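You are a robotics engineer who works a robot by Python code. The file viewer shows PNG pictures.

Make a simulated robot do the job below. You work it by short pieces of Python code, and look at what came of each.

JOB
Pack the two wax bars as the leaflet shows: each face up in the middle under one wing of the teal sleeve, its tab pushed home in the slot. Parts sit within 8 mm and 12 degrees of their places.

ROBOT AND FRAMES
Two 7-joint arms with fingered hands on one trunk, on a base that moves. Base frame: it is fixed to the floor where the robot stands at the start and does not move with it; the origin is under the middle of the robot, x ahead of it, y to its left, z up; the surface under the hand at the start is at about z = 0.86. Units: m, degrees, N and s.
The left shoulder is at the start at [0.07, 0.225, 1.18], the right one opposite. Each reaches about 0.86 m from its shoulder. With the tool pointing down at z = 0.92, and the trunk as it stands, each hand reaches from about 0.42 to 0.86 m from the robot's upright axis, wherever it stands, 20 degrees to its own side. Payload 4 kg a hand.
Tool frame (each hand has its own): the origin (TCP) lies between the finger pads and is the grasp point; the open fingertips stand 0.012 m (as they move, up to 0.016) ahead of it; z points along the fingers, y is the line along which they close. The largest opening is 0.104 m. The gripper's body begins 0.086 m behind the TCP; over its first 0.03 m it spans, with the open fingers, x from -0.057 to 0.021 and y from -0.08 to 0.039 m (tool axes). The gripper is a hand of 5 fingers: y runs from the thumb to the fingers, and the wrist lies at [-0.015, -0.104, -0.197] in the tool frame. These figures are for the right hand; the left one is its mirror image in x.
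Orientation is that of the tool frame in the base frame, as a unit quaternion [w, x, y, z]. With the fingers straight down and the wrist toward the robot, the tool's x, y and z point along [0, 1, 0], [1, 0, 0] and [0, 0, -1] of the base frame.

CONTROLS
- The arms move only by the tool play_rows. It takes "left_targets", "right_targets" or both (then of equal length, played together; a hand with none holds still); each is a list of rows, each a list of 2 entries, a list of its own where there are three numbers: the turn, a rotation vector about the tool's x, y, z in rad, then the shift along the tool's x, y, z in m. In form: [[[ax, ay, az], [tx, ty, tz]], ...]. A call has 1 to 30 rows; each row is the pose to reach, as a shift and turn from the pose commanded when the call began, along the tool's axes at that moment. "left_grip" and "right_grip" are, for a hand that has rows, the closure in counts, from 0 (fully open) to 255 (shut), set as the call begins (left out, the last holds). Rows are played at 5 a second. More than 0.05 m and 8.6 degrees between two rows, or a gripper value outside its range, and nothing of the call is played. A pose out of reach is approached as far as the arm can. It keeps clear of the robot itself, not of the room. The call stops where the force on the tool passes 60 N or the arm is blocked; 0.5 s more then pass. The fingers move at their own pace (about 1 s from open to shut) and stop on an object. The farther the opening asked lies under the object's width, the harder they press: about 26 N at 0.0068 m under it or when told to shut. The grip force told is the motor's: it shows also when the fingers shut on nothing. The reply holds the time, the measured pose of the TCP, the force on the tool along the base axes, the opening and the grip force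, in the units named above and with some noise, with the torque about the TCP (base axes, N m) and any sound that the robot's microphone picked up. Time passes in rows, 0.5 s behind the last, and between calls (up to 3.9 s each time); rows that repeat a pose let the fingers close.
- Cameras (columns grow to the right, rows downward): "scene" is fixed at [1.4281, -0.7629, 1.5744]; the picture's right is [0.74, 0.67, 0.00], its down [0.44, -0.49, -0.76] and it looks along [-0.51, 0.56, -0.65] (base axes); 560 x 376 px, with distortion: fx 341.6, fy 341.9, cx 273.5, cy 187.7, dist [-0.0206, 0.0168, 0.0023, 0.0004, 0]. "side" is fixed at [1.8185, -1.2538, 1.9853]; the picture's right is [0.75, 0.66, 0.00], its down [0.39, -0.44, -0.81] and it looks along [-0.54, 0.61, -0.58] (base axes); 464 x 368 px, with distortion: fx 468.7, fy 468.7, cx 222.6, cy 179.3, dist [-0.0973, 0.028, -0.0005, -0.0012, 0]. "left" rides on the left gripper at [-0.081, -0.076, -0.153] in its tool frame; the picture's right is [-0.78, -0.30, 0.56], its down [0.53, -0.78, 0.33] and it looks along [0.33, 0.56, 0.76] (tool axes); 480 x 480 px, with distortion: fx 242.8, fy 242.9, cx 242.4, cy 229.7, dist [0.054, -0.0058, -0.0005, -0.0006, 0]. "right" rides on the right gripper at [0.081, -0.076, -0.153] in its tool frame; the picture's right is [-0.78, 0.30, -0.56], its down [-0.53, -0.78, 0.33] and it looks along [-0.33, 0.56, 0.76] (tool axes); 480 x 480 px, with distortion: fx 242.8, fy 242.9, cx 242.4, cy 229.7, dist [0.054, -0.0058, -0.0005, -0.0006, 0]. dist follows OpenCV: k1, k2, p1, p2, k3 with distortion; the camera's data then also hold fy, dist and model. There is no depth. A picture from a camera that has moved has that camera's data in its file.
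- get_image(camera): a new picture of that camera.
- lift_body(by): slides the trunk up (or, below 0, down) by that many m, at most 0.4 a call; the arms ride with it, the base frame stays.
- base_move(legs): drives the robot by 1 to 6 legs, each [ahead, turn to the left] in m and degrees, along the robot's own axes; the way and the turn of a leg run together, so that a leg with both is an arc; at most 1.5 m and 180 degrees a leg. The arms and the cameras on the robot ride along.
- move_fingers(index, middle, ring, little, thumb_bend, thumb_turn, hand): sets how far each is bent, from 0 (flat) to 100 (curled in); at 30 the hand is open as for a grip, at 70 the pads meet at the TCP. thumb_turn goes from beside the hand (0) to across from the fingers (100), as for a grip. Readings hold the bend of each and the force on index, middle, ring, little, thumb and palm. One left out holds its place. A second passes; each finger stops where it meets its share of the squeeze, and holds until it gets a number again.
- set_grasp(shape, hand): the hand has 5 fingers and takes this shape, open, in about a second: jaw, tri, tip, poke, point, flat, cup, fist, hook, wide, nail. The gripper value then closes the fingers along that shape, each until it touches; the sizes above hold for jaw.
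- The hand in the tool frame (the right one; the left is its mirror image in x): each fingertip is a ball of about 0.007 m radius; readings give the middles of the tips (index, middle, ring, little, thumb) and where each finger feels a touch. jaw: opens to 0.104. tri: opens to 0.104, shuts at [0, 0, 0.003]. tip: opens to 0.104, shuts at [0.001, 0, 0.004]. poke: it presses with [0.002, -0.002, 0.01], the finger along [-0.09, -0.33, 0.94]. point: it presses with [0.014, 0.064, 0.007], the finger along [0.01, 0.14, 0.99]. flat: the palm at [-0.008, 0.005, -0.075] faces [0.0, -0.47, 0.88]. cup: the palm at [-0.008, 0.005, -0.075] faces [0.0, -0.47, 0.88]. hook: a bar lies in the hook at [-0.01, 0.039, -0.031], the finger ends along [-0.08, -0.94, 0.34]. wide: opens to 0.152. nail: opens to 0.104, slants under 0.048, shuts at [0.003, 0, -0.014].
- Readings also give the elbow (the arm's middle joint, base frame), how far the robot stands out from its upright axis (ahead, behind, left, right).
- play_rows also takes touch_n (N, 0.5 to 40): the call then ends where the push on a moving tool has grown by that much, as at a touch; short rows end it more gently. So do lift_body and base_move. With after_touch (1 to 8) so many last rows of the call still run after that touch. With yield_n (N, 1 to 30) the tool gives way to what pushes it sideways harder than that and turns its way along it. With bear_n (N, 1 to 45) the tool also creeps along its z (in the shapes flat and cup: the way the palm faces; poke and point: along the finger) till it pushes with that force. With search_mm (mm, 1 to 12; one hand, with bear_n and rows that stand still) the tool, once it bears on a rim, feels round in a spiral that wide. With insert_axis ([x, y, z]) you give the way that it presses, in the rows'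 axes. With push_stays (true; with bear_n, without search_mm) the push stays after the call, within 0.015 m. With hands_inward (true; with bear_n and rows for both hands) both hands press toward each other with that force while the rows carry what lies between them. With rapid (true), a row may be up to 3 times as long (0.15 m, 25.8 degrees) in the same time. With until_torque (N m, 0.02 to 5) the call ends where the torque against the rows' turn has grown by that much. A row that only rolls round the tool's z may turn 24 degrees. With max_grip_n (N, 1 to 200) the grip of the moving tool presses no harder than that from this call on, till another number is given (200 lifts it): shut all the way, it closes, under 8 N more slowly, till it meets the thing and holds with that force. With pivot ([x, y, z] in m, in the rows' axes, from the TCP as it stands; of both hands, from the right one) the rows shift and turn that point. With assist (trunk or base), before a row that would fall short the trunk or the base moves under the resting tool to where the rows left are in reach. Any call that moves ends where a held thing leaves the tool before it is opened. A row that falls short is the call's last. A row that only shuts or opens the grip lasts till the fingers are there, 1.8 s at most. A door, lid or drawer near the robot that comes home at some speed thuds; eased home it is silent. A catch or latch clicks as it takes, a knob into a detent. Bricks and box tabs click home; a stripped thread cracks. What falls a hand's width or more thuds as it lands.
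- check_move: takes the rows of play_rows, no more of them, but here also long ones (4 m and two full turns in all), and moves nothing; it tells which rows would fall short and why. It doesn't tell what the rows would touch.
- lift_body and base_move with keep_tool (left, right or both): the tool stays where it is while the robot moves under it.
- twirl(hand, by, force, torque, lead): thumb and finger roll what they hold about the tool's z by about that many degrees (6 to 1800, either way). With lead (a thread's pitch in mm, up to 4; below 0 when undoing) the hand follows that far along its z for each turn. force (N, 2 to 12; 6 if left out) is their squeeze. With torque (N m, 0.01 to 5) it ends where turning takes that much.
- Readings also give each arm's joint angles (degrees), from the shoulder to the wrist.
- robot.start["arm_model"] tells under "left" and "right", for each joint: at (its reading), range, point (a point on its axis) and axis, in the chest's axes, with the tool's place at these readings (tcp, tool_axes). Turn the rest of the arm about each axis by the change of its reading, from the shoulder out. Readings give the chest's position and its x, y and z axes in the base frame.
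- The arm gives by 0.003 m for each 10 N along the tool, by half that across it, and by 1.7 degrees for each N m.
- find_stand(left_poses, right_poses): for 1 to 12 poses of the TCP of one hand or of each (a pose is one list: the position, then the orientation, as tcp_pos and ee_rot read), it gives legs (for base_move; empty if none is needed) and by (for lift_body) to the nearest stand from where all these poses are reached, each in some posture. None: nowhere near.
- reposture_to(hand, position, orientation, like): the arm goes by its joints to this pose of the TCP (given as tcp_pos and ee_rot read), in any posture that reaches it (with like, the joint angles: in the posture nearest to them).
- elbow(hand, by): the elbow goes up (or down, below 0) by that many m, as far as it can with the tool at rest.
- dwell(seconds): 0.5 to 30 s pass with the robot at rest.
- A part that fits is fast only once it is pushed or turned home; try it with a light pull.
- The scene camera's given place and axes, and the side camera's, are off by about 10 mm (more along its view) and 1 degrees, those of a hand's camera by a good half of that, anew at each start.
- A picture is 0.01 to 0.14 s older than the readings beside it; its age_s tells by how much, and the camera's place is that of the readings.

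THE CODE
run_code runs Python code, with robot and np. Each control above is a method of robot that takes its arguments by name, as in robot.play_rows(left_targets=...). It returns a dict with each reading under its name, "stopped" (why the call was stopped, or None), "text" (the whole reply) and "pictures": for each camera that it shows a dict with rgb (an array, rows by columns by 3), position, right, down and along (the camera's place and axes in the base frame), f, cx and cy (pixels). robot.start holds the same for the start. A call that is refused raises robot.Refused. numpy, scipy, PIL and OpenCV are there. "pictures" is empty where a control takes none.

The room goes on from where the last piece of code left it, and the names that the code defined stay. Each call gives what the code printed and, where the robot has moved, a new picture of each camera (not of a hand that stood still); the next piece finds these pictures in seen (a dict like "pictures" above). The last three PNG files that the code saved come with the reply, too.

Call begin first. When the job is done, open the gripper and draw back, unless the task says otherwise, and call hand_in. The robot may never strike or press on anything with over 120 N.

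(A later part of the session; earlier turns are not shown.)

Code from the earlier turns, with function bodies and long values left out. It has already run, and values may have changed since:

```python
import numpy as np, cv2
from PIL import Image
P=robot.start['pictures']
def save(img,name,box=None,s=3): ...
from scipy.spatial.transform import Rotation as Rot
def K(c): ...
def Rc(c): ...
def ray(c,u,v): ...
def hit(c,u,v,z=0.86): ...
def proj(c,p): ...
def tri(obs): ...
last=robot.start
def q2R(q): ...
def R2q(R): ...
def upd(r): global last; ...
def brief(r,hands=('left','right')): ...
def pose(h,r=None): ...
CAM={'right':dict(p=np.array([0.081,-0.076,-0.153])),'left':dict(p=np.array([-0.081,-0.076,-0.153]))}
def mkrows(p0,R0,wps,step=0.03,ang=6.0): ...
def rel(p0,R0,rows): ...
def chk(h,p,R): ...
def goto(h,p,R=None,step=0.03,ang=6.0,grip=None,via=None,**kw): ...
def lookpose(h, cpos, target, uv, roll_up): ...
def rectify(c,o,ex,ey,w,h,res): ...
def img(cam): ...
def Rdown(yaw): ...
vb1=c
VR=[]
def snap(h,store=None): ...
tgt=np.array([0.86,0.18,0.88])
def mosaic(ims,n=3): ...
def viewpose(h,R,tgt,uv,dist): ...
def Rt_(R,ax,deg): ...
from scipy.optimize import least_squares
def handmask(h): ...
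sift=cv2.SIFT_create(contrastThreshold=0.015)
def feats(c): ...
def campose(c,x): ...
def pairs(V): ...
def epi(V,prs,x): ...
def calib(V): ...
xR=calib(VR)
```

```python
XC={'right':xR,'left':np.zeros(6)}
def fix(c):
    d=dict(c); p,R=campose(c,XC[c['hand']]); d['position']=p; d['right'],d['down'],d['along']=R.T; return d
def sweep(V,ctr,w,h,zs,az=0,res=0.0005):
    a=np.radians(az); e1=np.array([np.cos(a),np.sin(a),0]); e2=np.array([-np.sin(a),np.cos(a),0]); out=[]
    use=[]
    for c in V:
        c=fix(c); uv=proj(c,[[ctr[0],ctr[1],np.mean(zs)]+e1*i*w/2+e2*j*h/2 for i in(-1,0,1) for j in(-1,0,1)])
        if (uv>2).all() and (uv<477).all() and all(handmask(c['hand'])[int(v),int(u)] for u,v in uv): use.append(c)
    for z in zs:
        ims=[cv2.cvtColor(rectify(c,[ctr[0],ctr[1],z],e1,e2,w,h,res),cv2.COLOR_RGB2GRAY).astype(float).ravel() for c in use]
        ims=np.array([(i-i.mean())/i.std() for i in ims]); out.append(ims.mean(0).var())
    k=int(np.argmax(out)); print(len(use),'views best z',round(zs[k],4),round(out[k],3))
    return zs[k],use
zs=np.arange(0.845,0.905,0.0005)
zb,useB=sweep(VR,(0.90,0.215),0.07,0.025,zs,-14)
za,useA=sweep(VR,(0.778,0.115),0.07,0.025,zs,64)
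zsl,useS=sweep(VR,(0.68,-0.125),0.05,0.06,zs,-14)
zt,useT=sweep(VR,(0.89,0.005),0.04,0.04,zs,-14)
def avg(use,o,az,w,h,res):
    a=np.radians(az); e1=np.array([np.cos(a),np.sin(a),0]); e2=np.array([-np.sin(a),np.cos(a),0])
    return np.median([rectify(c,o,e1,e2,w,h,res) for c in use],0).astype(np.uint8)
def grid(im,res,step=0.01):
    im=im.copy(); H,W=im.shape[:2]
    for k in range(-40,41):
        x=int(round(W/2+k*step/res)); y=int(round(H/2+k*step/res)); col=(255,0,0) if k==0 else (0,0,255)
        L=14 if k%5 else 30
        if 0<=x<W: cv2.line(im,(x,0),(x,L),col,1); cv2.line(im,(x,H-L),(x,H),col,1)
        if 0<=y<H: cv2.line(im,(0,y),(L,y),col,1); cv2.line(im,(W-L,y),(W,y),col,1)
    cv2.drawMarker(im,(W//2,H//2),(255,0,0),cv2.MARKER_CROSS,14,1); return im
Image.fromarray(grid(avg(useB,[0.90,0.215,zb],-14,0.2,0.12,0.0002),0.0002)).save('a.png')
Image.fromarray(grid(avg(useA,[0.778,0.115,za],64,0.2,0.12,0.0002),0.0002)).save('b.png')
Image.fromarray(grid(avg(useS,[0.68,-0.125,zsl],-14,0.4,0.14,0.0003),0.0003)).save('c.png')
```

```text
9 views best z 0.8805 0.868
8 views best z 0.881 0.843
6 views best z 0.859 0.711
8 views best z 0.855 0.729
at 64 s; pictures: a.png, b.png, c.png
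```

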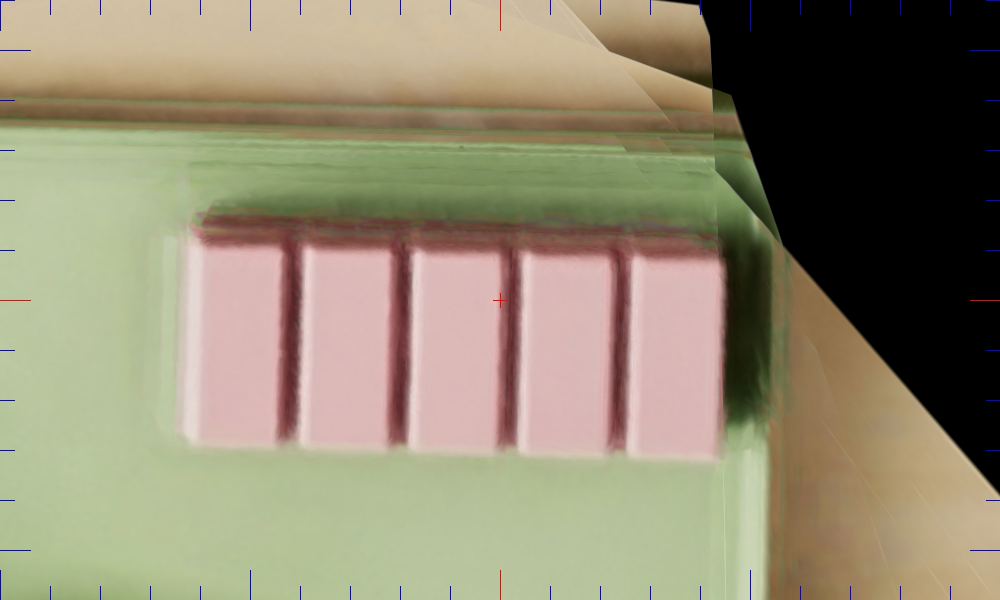

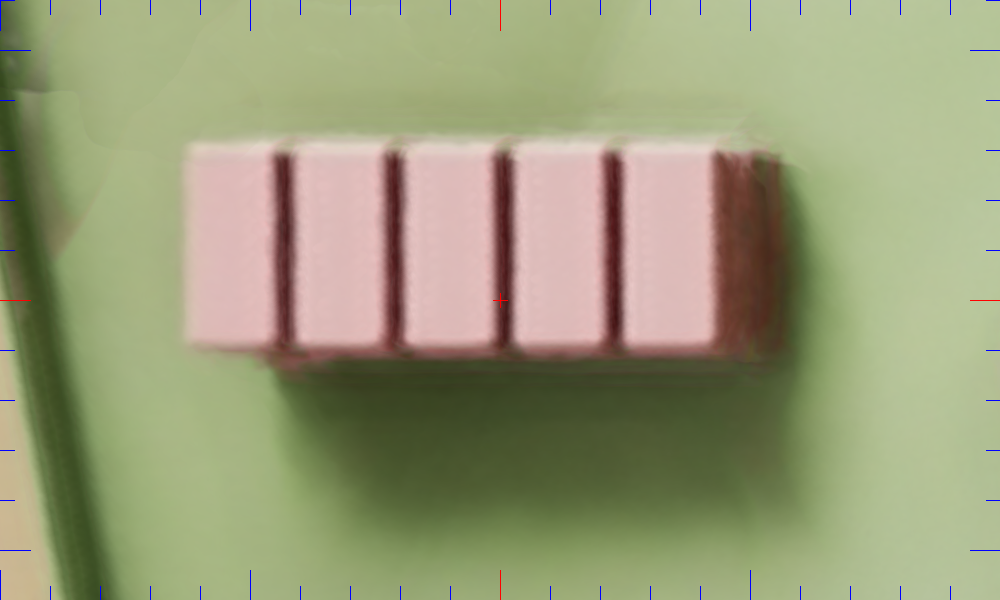

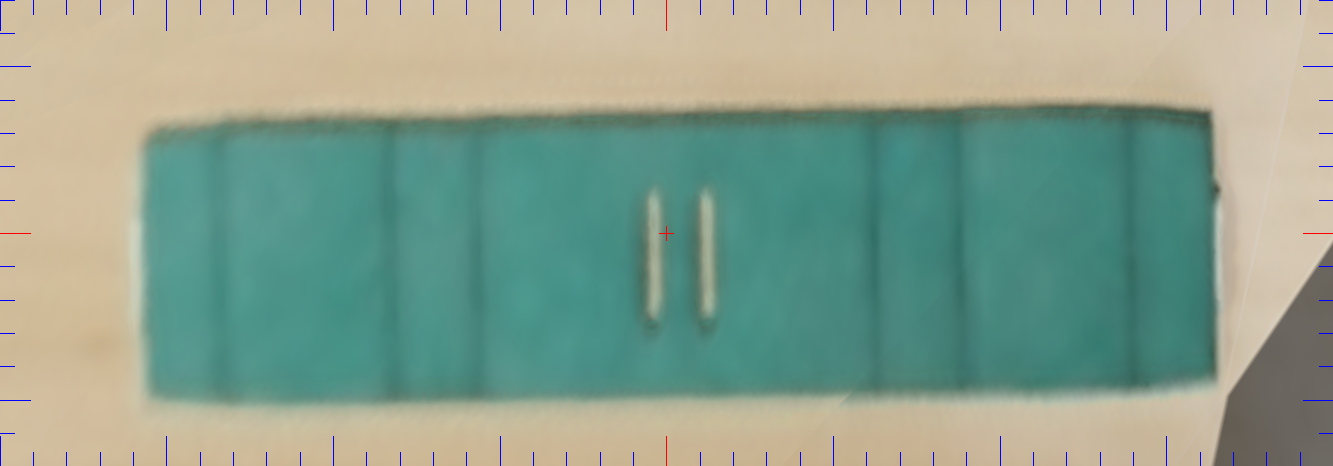

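```python
cB=np.array([0.889,0.2072]); azB=-15.8
a=np.radians(azB); e1=np.array([np.cos(a),np.sin(a),0]); e2=np.array([-np.sin(a),np.cos(a),0])
ims=[]
for c in [VR[0],VR[1],VR[2],VR[3],VR[4],VR[5],VR[6],VR[10]]:
    c=fix(c); im=grid(rectify(c,[cB[0],cB[1],0.868]+e2*0.03,e1,e2,0.09,0.09,0.00025),0.00025)
    d=c['position']-np.array([cB[0],cB[1],0.868]); cv2.putText(im,'%.2f'%((d@e2-0.04)/d[2]),(40,50),0,0.7,(0,0,0),2); ims.append(im)
Image.fromarray(mosaic(ims,4)).save('a.png')
save(VR[1]['rgb'],'b.png',(0,140,200,300),6)
```

```text
Traceback (most recent call last):
  File "code15", line 5, in <module>
    for c in [VR[0],VR[1],VR[2],VR[3],VR[4],VR[5],VR[6],VR[10]]:
                                                        ~~^^^^
IndexError: list index out of range
at 64 s; pictures: none, as the robot has not moved
```

```python
ims=[]
for c in [VR[0],VR[1],VR[2],VR[3],VR[4],VR[5],VR[6],VR[9]]:
    c=fix(c); im=grid(rectify(c,[cB[0],cB[1],0.868]+e2*0.03,e1,e2,0.09,0.09,0.00025),0.00025)
    d=c['position']-np.array([cB[0],cB[1],0.868]); cv2.putText(im,'%.2f'%((d@e2-0.04)/d[2]),(40,50),0,0.7,(0,0,0),2); ims.append(im)
Image.fromarray(mosaic(ims,4)).save('a.png')
save(VR[1]['rgb'],'b.png',(0,140,200,300),6)
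```

```text
at 64 s; pictures: a.png, b.png
```

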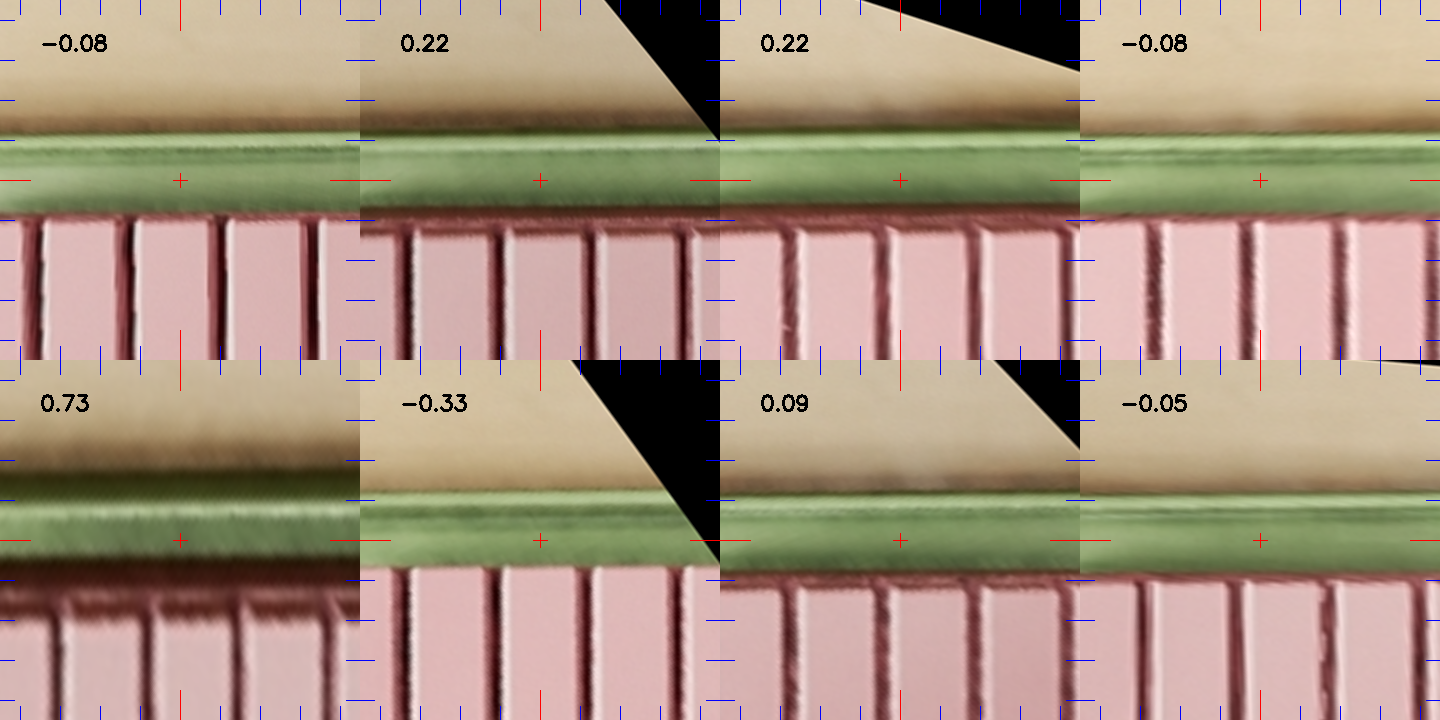

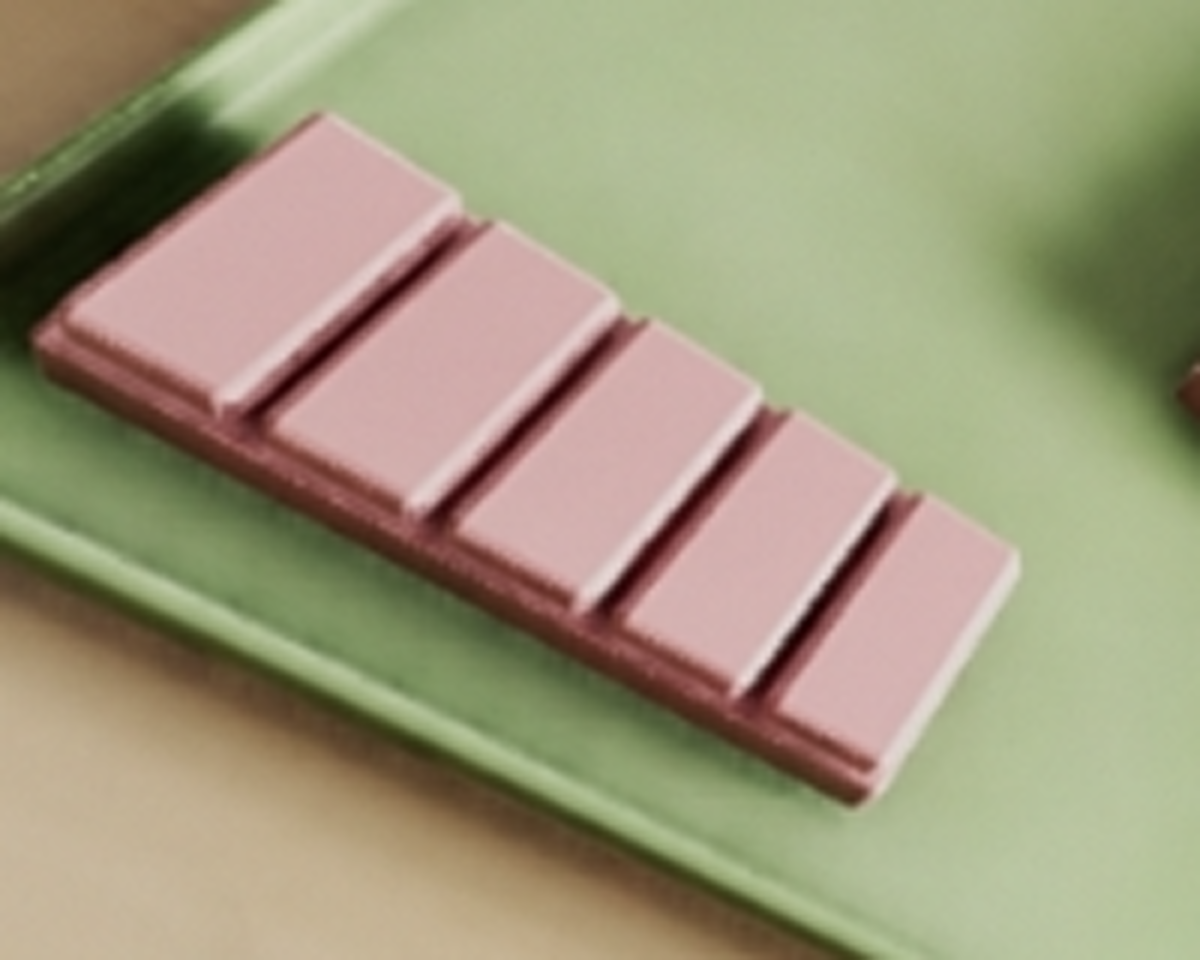

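```python
def tips(h,r=None):
    r=r or last; p,R=pose(h,r); return p+np.array(r[h+'_fingertips'])@R.T
def hold(h,n=3,grip=None,**kw):
    a={h+'_targets':[[[0,0,0],[0,0,0]]]*n}
    if grip is not None: a[h+'_grip']=int(grip)
    return upd(robot.play_rows(**a,**kw))
r=upd(robot.set_grasp(shape='tri',hand='right'))
RB=Rdown(azB-90)
pB=np.array([cB[0],cB[1],0])-e2*0.001
r=goto('right',pB+[0,0,0.93],RB,grip=120); brief(r,['right']); print(r['right_fingertips'],r['right_bend'])
r=hold('right'); brief(r,['right'])
def overlay(c,pts,name,box=None,s=3,lines=()):
    im=c['rgb']; o=np.zeros(2)
    if box is not None: im=im[box[1]:box[3],box[0]:box[2]]; o=np.array(box[:2])
    im=cv2.resize(im,None,fx=s,fy=s,interpolation=cv2.INTER_CUBIC)
    f=lambda q:((proj(c,q)-o+0.5)*s-0.5)
    if len(pts):
        for q,uv in zip(pts,f(pts)):
            d=np.linalg.norm(q-c['position']); cv2.circle(im,tuple(np.round(uv).astype(int)),int(0.007/d*c['f']*s),(255,255,0),1,cv2.LINE_AA)
    for l in lines: cv2.polylines(im,[np.round(f(l)).astype(np.int32)],False,(255,0,0),1,cv2.LINE_AA)
    if name: Image.fromarray(im).save(name)
    return im
def rect3(c,az,L,W,z):
    a=np.radians(az); e1=np.array([np.cos(a),np.sin(a),0]); e2=np.array([-np.sin(a),np.cos(a),0])
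    return np.array([np.array([c[0],c[1],z])+e1*i*L/2+e2*j*W/2 for i,j in [(1,1),(1,-1),(-1,-1),(-1,1),(1,1)]])
c=fix(snap('right')); overlay(c,tips('right'),'a.png',(100,150,380,430),3.5,[rect3(cB,azB,0.108,0.041,0.881)])
```

```text
t 67.1 stopped None base [1.3586, 0.6717, -89.2]
  right [0.8899, 0.2061, 0.9325] [-0.001, 0.99, -0.138, 0.001] F [-0.9, -0.5, -0.2] w 0.0546 gf 0.1
[[0.0093, 0.0341, 0.0042], [-0.0091, 0.0346, 0.004], [-0.0246, -0.0069, -0.0561], [-0.0357, -0.0079, -0.0612], [-0.0002, -0.0354, 0.0034]] [49.0, 49.0, 95.0, 96.0, 49.0, 100.0]
t 67.7 stopped None base [1.3586, 0.6717, -89.2]
  right [0.8899, 0.2061, 0.9325] [-0.001, 0.991, -0.137, -0.001] F [-0.1, 0.8, -0.2] w 0.0546 gf 0.1
at 68 s; pictures: scene, right, side, a.png
```

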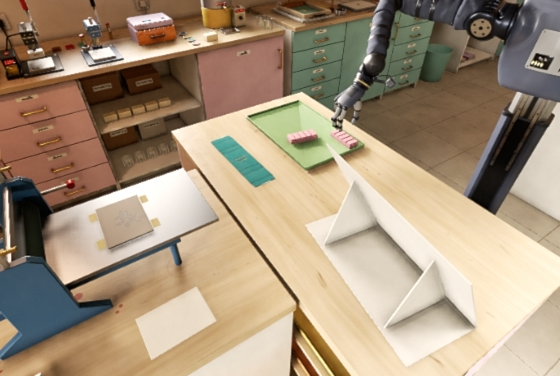

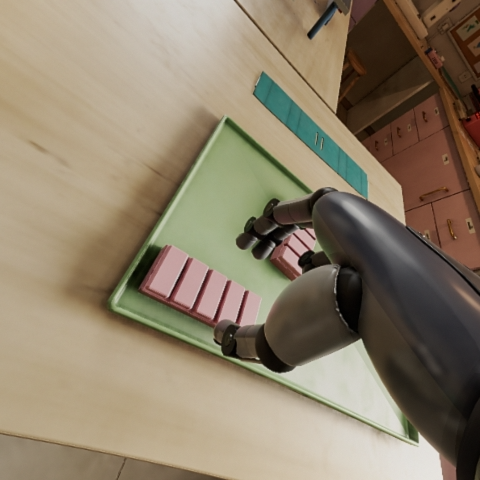

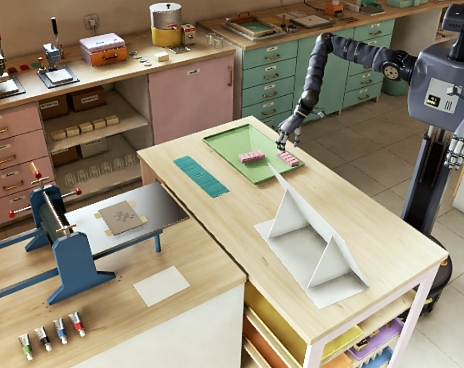

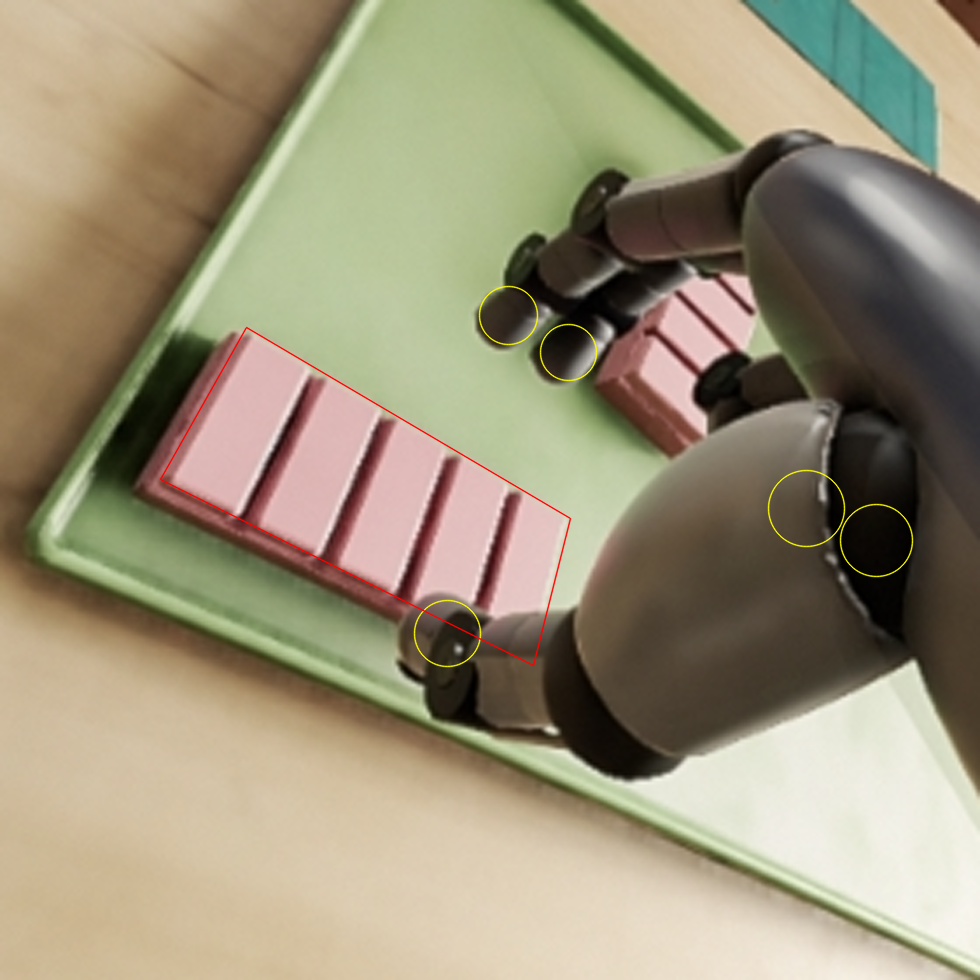

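```python
pB=np.array([cB[0],cB[1],0])-e2*0.002-e1*0.001
r=goto('right',pB+[0,0,0.90],RB,grip=129,step=0.01); r=hold('right',2); brief(r,['right'])
r=goto('right',pB+[0,0,0.8775],RB,step=0.004,touch_n=3); brief(r,['right']); print(r['right_finger forces']); print(tips('right'))
c=fix(snap('right')); overlay(c,tips('right'),'a.png',(100,150,380,430),3.5,[rect3(cB,azB,0.108,0.041,0.881)])
```

```text
t 69.4 stopped None base [1.3586, 0.6717, -89.2]
  right [0.8872, 0.2047, 0.8985] [-0.001, 0.991, -0.137, -0.001] F [-0.4, 0.2, 0.0] w 0.051 gf 0.1
STOPPED stopped in row 3 (right hand): the force on the tool changed by as much as was asked; the commanded pose now lies on the row's line, as far along as the tool got
t 70.5 stopped stopped in row 3 (right hand): the force on the tool changed by as much as was asked; the commanded pose now lies on the row's line, as far along as the tool got base [1.3586, 0.6717, -89.2]
  right [0.8885, 0.2068, 0.8954] [0.0, 0.99, -0.138, -0.001] F [-1.3, -0.5, 1.3] w 0.051 gf 0.2
[0.1, 1.4, 0.1, 0.0, 0.0, 0.0]
[[0.8884 0.1738 0.8907]
 [0.8712 0.1775 0.8911]
 [0.8668 0.2201 0.9515]
 [0.8563 0.2242 0.9574]
 [0.8964 0.2387 0.8923]]
at 71 s; pictures: scene, right, side, a.png
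```

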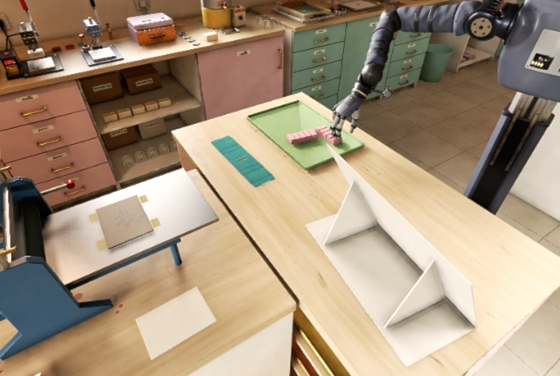

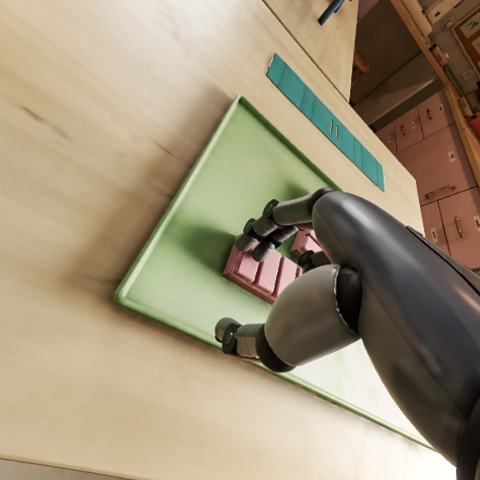

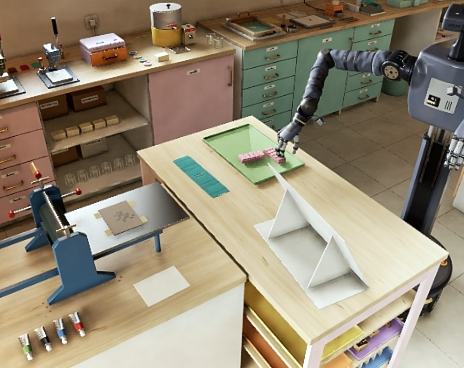

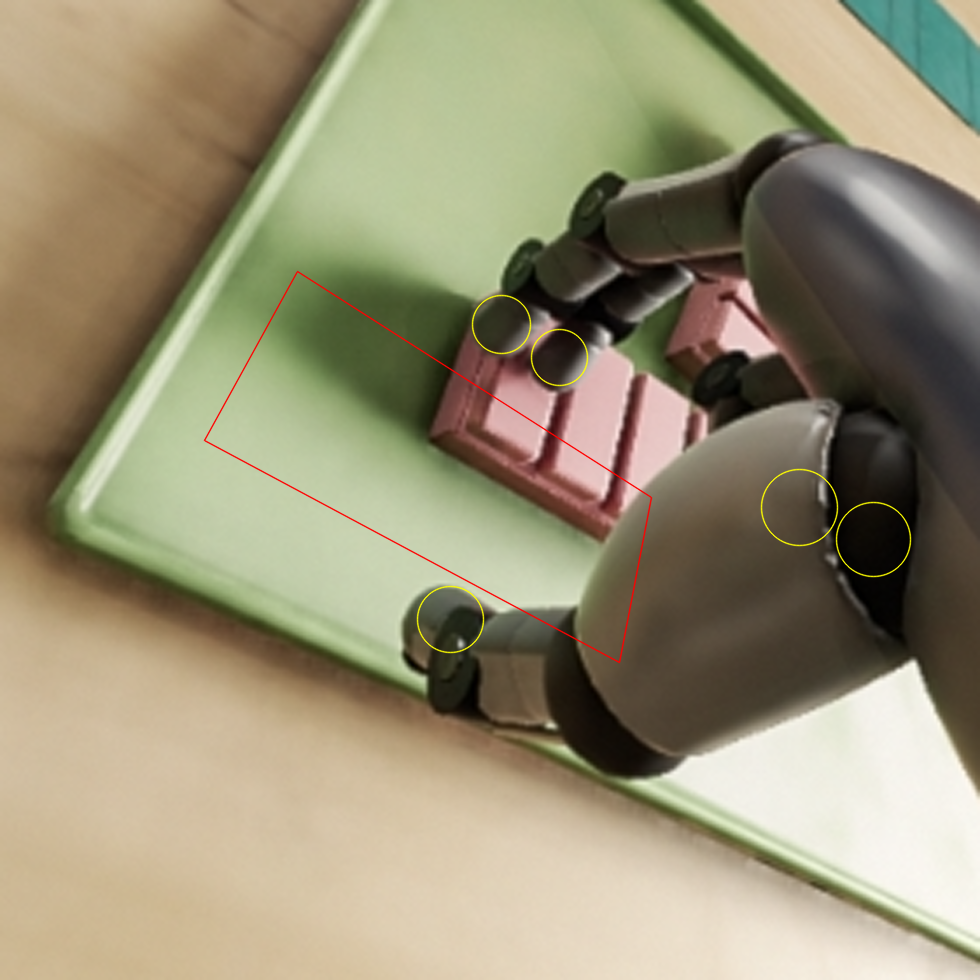

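```python
print(last['text'])
p,R=pose('right')
r=goto('right',p+[0,0,0.06],R,step=0.015)
V2=[]
tg=np.array([0.82,0.16,0.883])
for yaw,uv,dist in [(-104,(140,200),0.29),(-70,(140,180),0.29),(-130,(120,230),0.29)]:
    R=Rdown(yaw); p=viewpose('right',R,tg,uv,dist); print(p)
    if p[2]>0.935:
        r=goto('right',p,R); robot.dwell(seconds=0.5); snap('right',V2)
Image.fromarray(mosaic([c['rgb'] for c in V2])).save('a.png')
Image.fromarray(grid(avg([fix(c) for c in V2],[0.82,0.16,0.881],0,0.24,0.24,0.00025),0.00025)).save('b.png')
```

```text
time_s: 70.5
left_tcp_pos: [1.5501, 0.1497, 1.1997]
left_ee_rot: [0.0, 1.0, 0.008, 0.0]
left_contact_force: [-0.8, 0.3, -0.4]
left_wrist_torque: [0.01, 0.05, -0.01]
left_grip_width: 0.099
left_grasp_force: 0.1
left_shape: jaw
left_bend: [30.0, 30.0, 30.0, 32.0, 34.0, 97.0]
left_finger forces: [0.1, 0.0, 0.1, 0.1, 0.0, 0.0]
left_fingertips: [[-0.0063, 0.0588, 0.0032], [0.0103, 0.0593, 0.004], [0.0284, 0.0597, 0.0001], [0.0426, 0.055, -0.0188], [0.0004, -0.0592, 0.0021]]
left_joint angles: [84.1, 45.6, -55.2, 115.3, 64.4, -103.0, 58.0]
left_elbow: [1.8096, 0.361, 1.2443]
right_tcp_pos: [0.8885, 0.2068, 0.8954]
right_ee_rot: [0.0, 0.99, -0.138, -0.001]
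right_contact_force: [-1.3, -0.5, 1.3]
right_wrist_torque: [-0.01, 0.03, 0.0]
right_grip_width: 0.051
right_grasp_force: 0.2
right_shape: tri
right_bend: [50.0, 50.0, 95.0, 96.0, 50.0, 100.0]
right_finger forces: [0.1, 1.4, 0.1, 0.0, 0.0, 0.0]
right_fingertips: [[0.0089, 0.0318, 0.0047], [-0.0086, 0.0329, 0.0043], [-0.0246, -0.0069, -0.0561], [-0.0358, -0.0079, -0.0619], [-0.0011, -0.0328, 0.0031]]
right_touch: [-, [-0.0117, 0.0317, 0.0112], -, -, -]
right_joint angles: [-15.2, 81.1, -8.2, 109.6, 41.4, -45.2, 55.8]
right_elbow: [0.8086, 0.5884, 1.1996]
right joints allow a turn about the tool's z of: [80.0, -20.0]
trunk travel left (down, up): [-0.751, 0.189]
robot x, y, heading: [1.3586, 0.6717, -89.2]
stands out: [0.598, 0.27, 0.526, 0.619]
chest position: [1.3575, 0.6694, 1.2559]
chest axes: [[0.011, -0.9999, 0.0], [0.9999, 0.011, -0.0002], [0.0002, 0.0, 1.0]]
stopped in row 3 (right hand): the force on the tool changed by as much as was asked; the commanded pose now lies on the row's line, as far along as the tool got
[0.7419 0.2447 0.9839]
[0.6919 0.197  0.9739]
[0.7654 0.2432 1.0001]
at 79 s; pictures: scene, right, side, a.png, b.png
```

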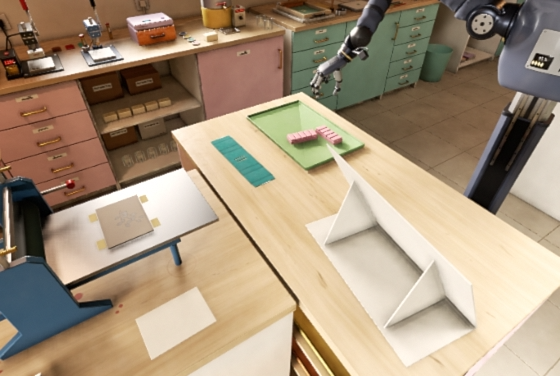

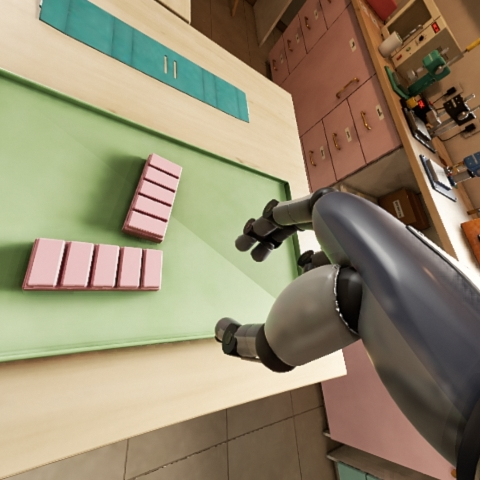

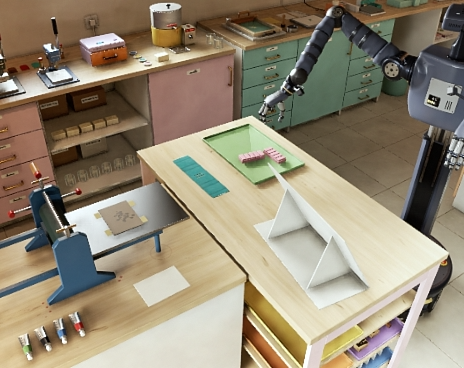

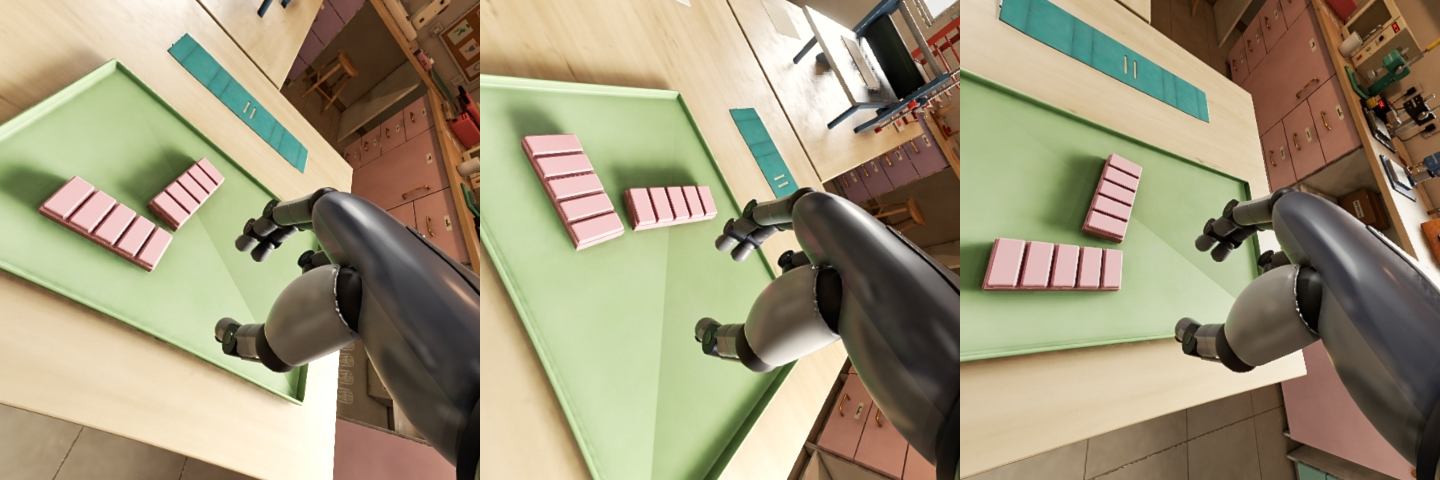

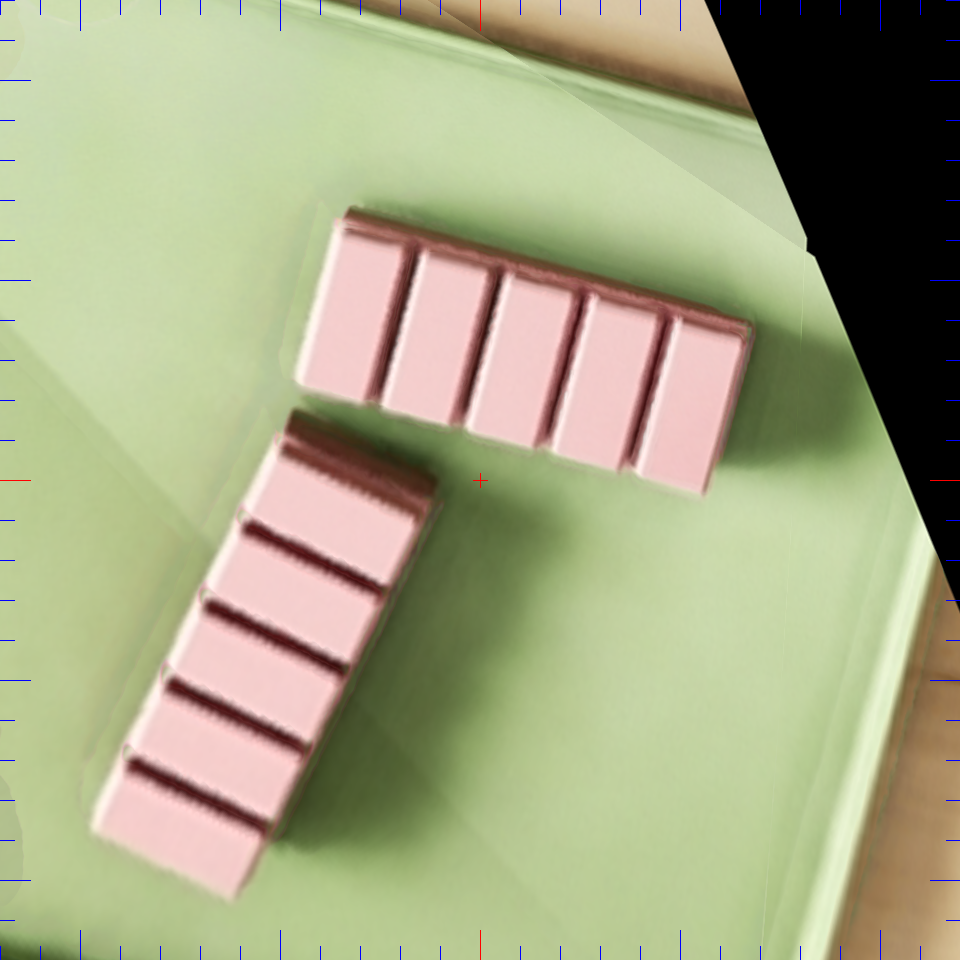

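```python
cB=np.array([0.8305,0.1898]); azB=-15.2
a=np.radians(azB); e1=np.array([np.cos(a),np.sin(a),0]); e2=np.array([-np.sin(a),np.cos(a),0])
RB=Rdown(azB-90); pB=np.array([cB[0],cB[1],0])+e1*0.007
r=goto('right',pB+[0,0,0.94],RB,grip=120)
r=goto('right',pB+[0,0,0.903],RB,step=0.01); r=hold('right',2); brief(r,['right'])
c=fix(snap('right')); overlay(c,tips('right'),'a.png',(100,150,380,430),3.5,[rect3(cB,azB,0.108,0.041,0.881)])
```

```text
t 82.4 stopped None base [1.3586, 0.6717, -89.2]
  right [0.8351, 0.1887, 0.9055] [0.0, 0.991, -0.132, 0.0] F [-1.2, -1.0, -0.2] w 0.0536 gf 0.0
at 82 s; pictures: scene, right, side, a.png
```

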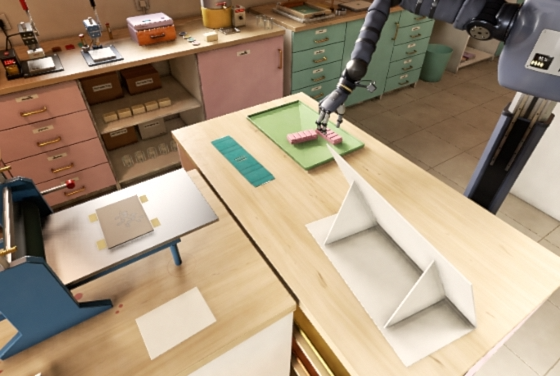

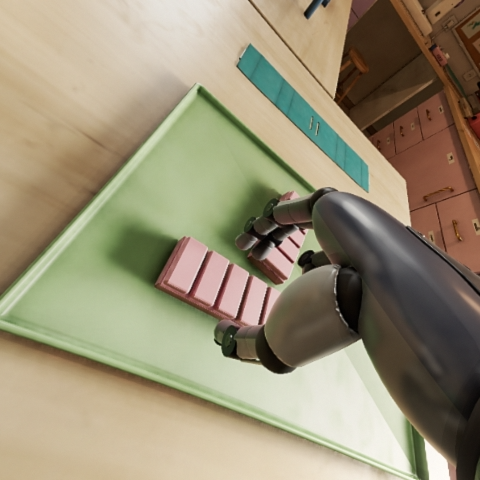

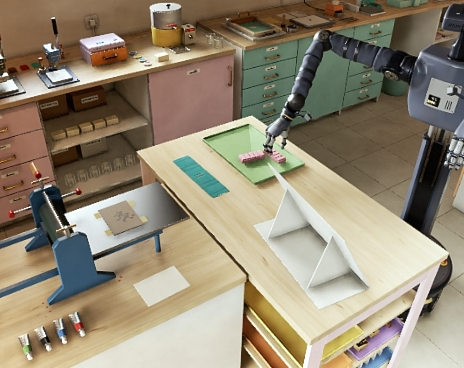

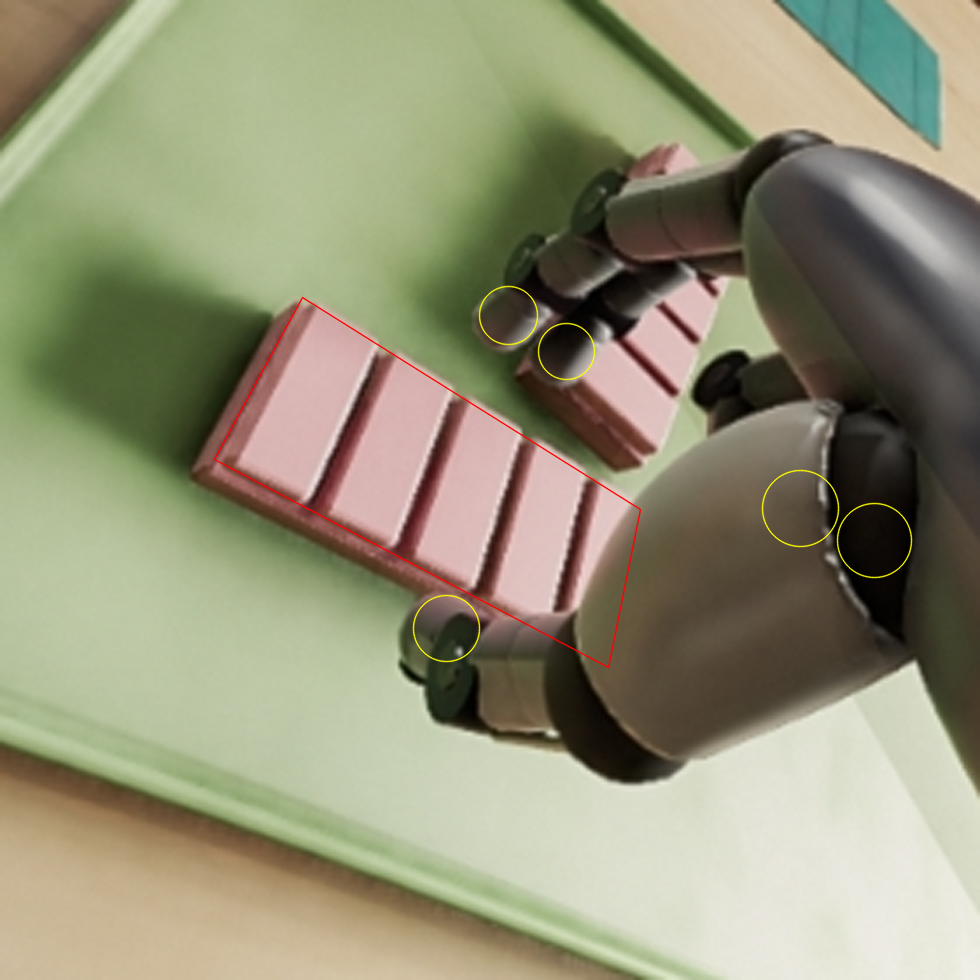

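```python
r=goto('right',pB+e1*0.001+[0,0,0.8765],RB,step=0.004,touch_n=3); brief(r,['right']); print(r['right_finger forces'])
if not r['stopped']:
    r=hold('right',6,grip=255,max_grip_n=12); brief(r,['right']); print(r['right_finger forces'],r.get('right_touch'))
    gB=pose('right')
    r=goto('right',gB[0]+[0,0,0.05],gB[1],step=0.008); brief(r,['right']); print(r['right_finger forces'],r.get('right_touch'))
```

```text
t 84.4 stopped None base [1.3586, 0.6717, -89.2]
  right [0.8392, 0.1875, 0.8759] [0.0, 0.991, -0.132, 0.0] F [0.0, 0.2, 0.9] w 0.0536 gf 0.0
[0.1, 0.9, 0.0, 0.0, 0.0, 0.0]
t 86.2 stopped None base [1.3586, 0.6717, -89.2]
  right [0.8393, 0.1876, 0.8755] [-0.001, 0.991, -0.132, 0.001] F [0.1, 0.2, 0.0] w 0.0385 gf 11.9
[6.0, 5.2, 0.0, 0.0, 10.9, 0.0] [[0.0092, 0.021, 0.0039], [-0.0083, 0.0209, 0.0035], None, None, [0.0007, -0.0231, 0.0031]]
t 88.1 stopped None base [1.3586, 0.6717, -89.2]
  right [0.8384, 0.1865, 0.9279] [0.0, 0.991, -0.132, 0.0] F [-0.1, 0.1, -1.5] w 0.0386 gf 11.8
[5.9, 4.9, 0.0, 0.0, 10.9, 0.0] [[0.0091, 0.0213, 0.0038], [-0.0094, 0.0204, 0.0038], None, None, [0.0001, -0.0226, 0.003]]
at 88 s; pictures: scene, right, side
```

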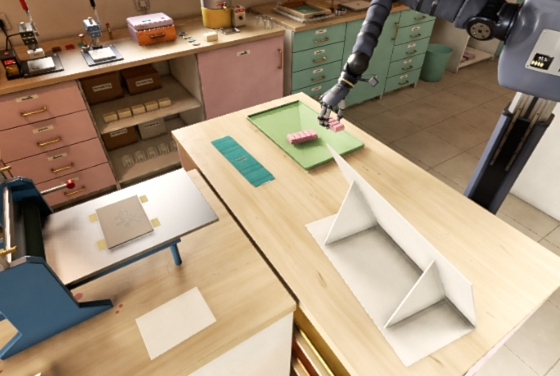

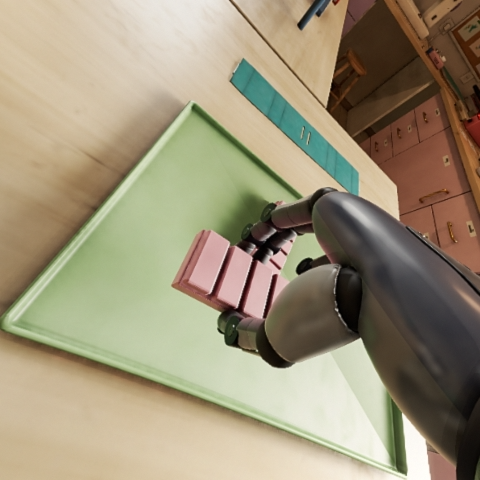

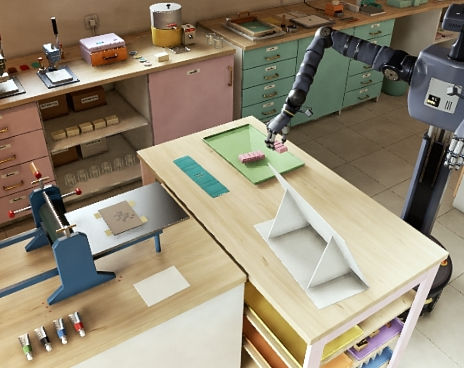

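```python
r=goto('right',[1.127,0.12,1.18],Rdown(-89),via=[([0.86,0.19,1.1],RB)]); brief(r,['right'])
r=upd(robot.base_move(legs=[[0,74.5],[-0.77,0]])); brief(r)
```

```text
t 91.8 stopped None base [1.3586, 0.6718, -89.2]
  right [1.1259, 0.1201, 1.1802] [-0.001, 1.0, 0.006, 0.003] F [0.7, -0.6, -0.3] w 0.0375 gf 12.3
t 99.2 stopped None base [0.6218, 0.8809, -15.8]
  left [1.1793, 0.9151, 1.1986] [-0.001, 0.797, 0.605, -0.001] F [-0.3, -0.3, 0.3] w 0.099 gf 0.1
  right [1.0867, 0.5012, 1.1788] [-0.002, 0.795, 0.606, 0.0] F [0.5, 0.1, -0.8] w 0.0374 gf 11.7
at 99 s; pictures: scene, right, left, side
```

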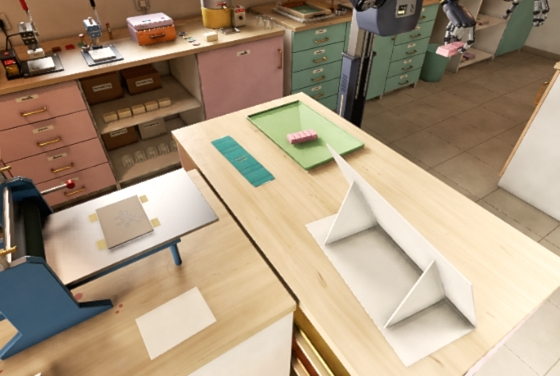

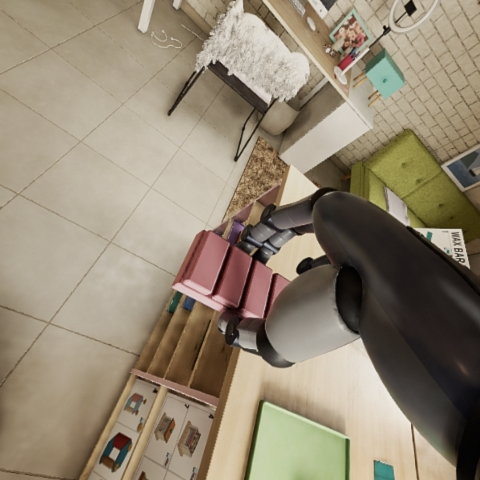

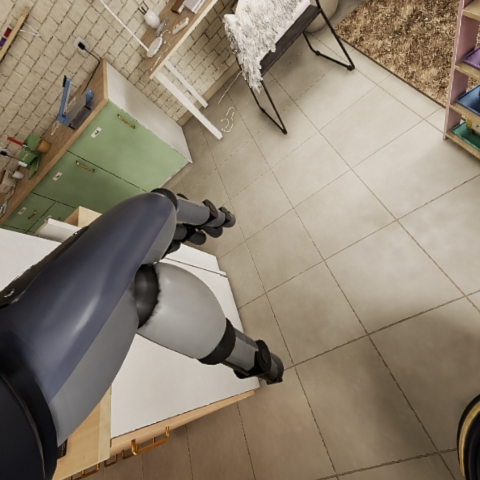

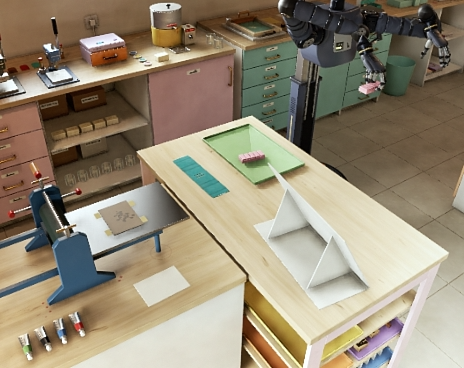

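```python
r=upd(robot.base_move(legs=[[-0.55,90]])); brief(r,['right'])
x,y,hd=r['robot x, y, heading']
d=-(x*np.cos(np.radians(hd))+y*np.sin(np.radians(hd))); print(d,x+d*np.cos(np.radians(hd)),y+d*np.sin(np.radians(hd)))
if not r['stopped']:
    r=upd(robot.base_move(legs=[[float(d),0]])); brief(r,['right'])
```

```text
t 104.0 stopped None base [0.1881, 0.6451, 73.0]
  right [0.5786, 1.0975, 1.1798] [-0.001, 0.145, 0.989, -0.001] F [-0.3, 0.2, -0.5] w 0.0374 gf 12.0
-0.6719073157301009 -0.008346687315687717 0.002551838400947637
t 108.3 stopped None base [-0.0002, 0.0144, 73.4]
  right [0.3836, 0.4686, 1.1797] [0.0, 0.144, 0.99, -0.001] F [1.0, 0.0, -0.8] w 0.0374 gf 12.5
at 108 s; pictures: scene, right, left, side
```

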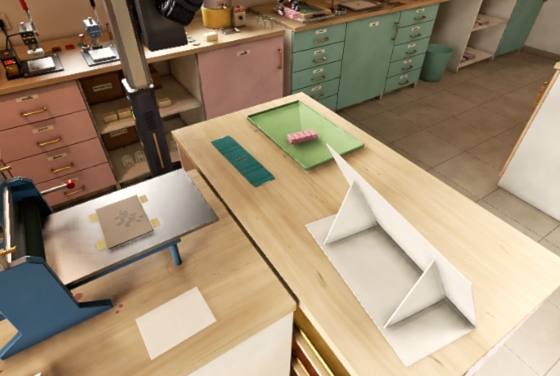

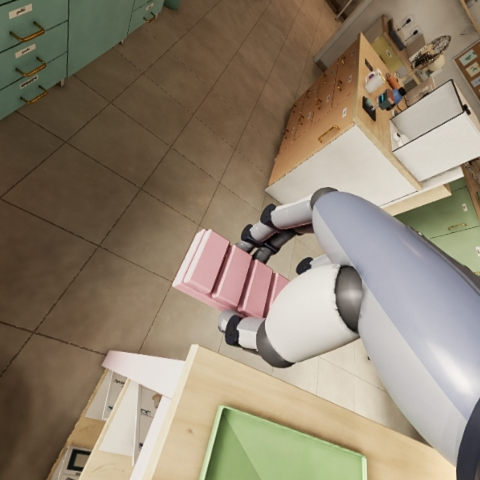

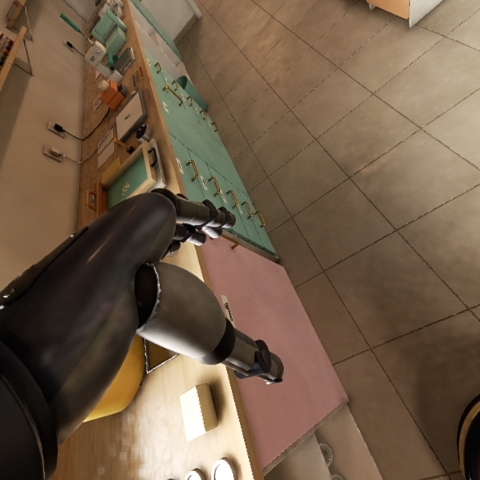

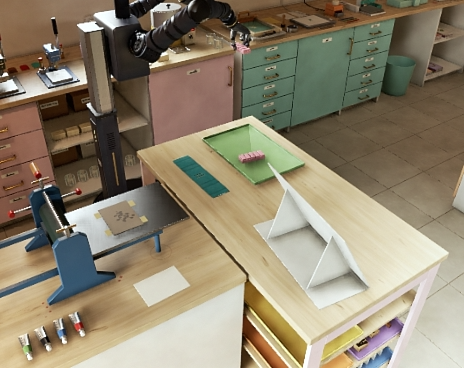

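```python
r=upd(robot.base_move(legs=[[0,-86.5],[0.05,0]])); brief(r); print(r['left_elbow'],r['right_elbow'],r['chest position'])
print(tri([(fix(VR[6]),*proj(fix(VR[6]),[0.68,-0.125,0.859])[0])]*1+[(fix(VR[5]),*proj(fix(VR[5]),[0.68,-0.125,0.859])[0])])[0])
for n,uv in dict(handle=(189,479),).items(): pass
print('press knob',tri([(seen['scene'],71,184),(seen['side'],78,191)]))
print('bed corner',tri([(seen['scene'],217,218),(seen['side'],189,217)]),tri([(seen['scene'],181,169),(seen['side'],158,183)]))
print('press top',tri([(seen['scene'],20,177),(seen['side'],45,186)]))
```

```text
t 113.5 stopped None base [0.0447, 0.0026, -14.3]
  left [0.6023, 0.0514, 1.1987] [-0.003, 0.788, 0.615, -0.001] F [1.5, -0.2, -0.5] w 0.099 gf 0.1
  right [0.5216, -0.3657, 1.1779] [-0.003, 0.787, 0.617, -0.002] F [-0.3, 0.1, -1.1] w 0.0371 gf 11.8
[0.4594, 0.3575, 1.243] [0.1425, -0.4822, 1.4566] [0.0509, -0.0, 1.256]
[ 0.68  -0.125  0.859]
press knob (array([ 0.5511, -0.6074,  0.9804]), [np.float64(0.001983831413892888), np.float64(0.001983831413892802)])
bed corner (array([ 0.8804, -0.3817,  0.9025]), [np.float64(0.0026030501535514007), np.float64(0.0026030501535516167)]) (array([ 0.6871, -0.35  ,  0.9471]), [np.float64(0.006785329472902934), np.float64(0.0067853294729029135)])
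press top (array([ 0.4917, -0.6954,  1.0239]), [np.float64(0.0035630310011719696), np.float64(0.0035630310011720615)])
at 114 s; pictures: scene, right, left, side
```

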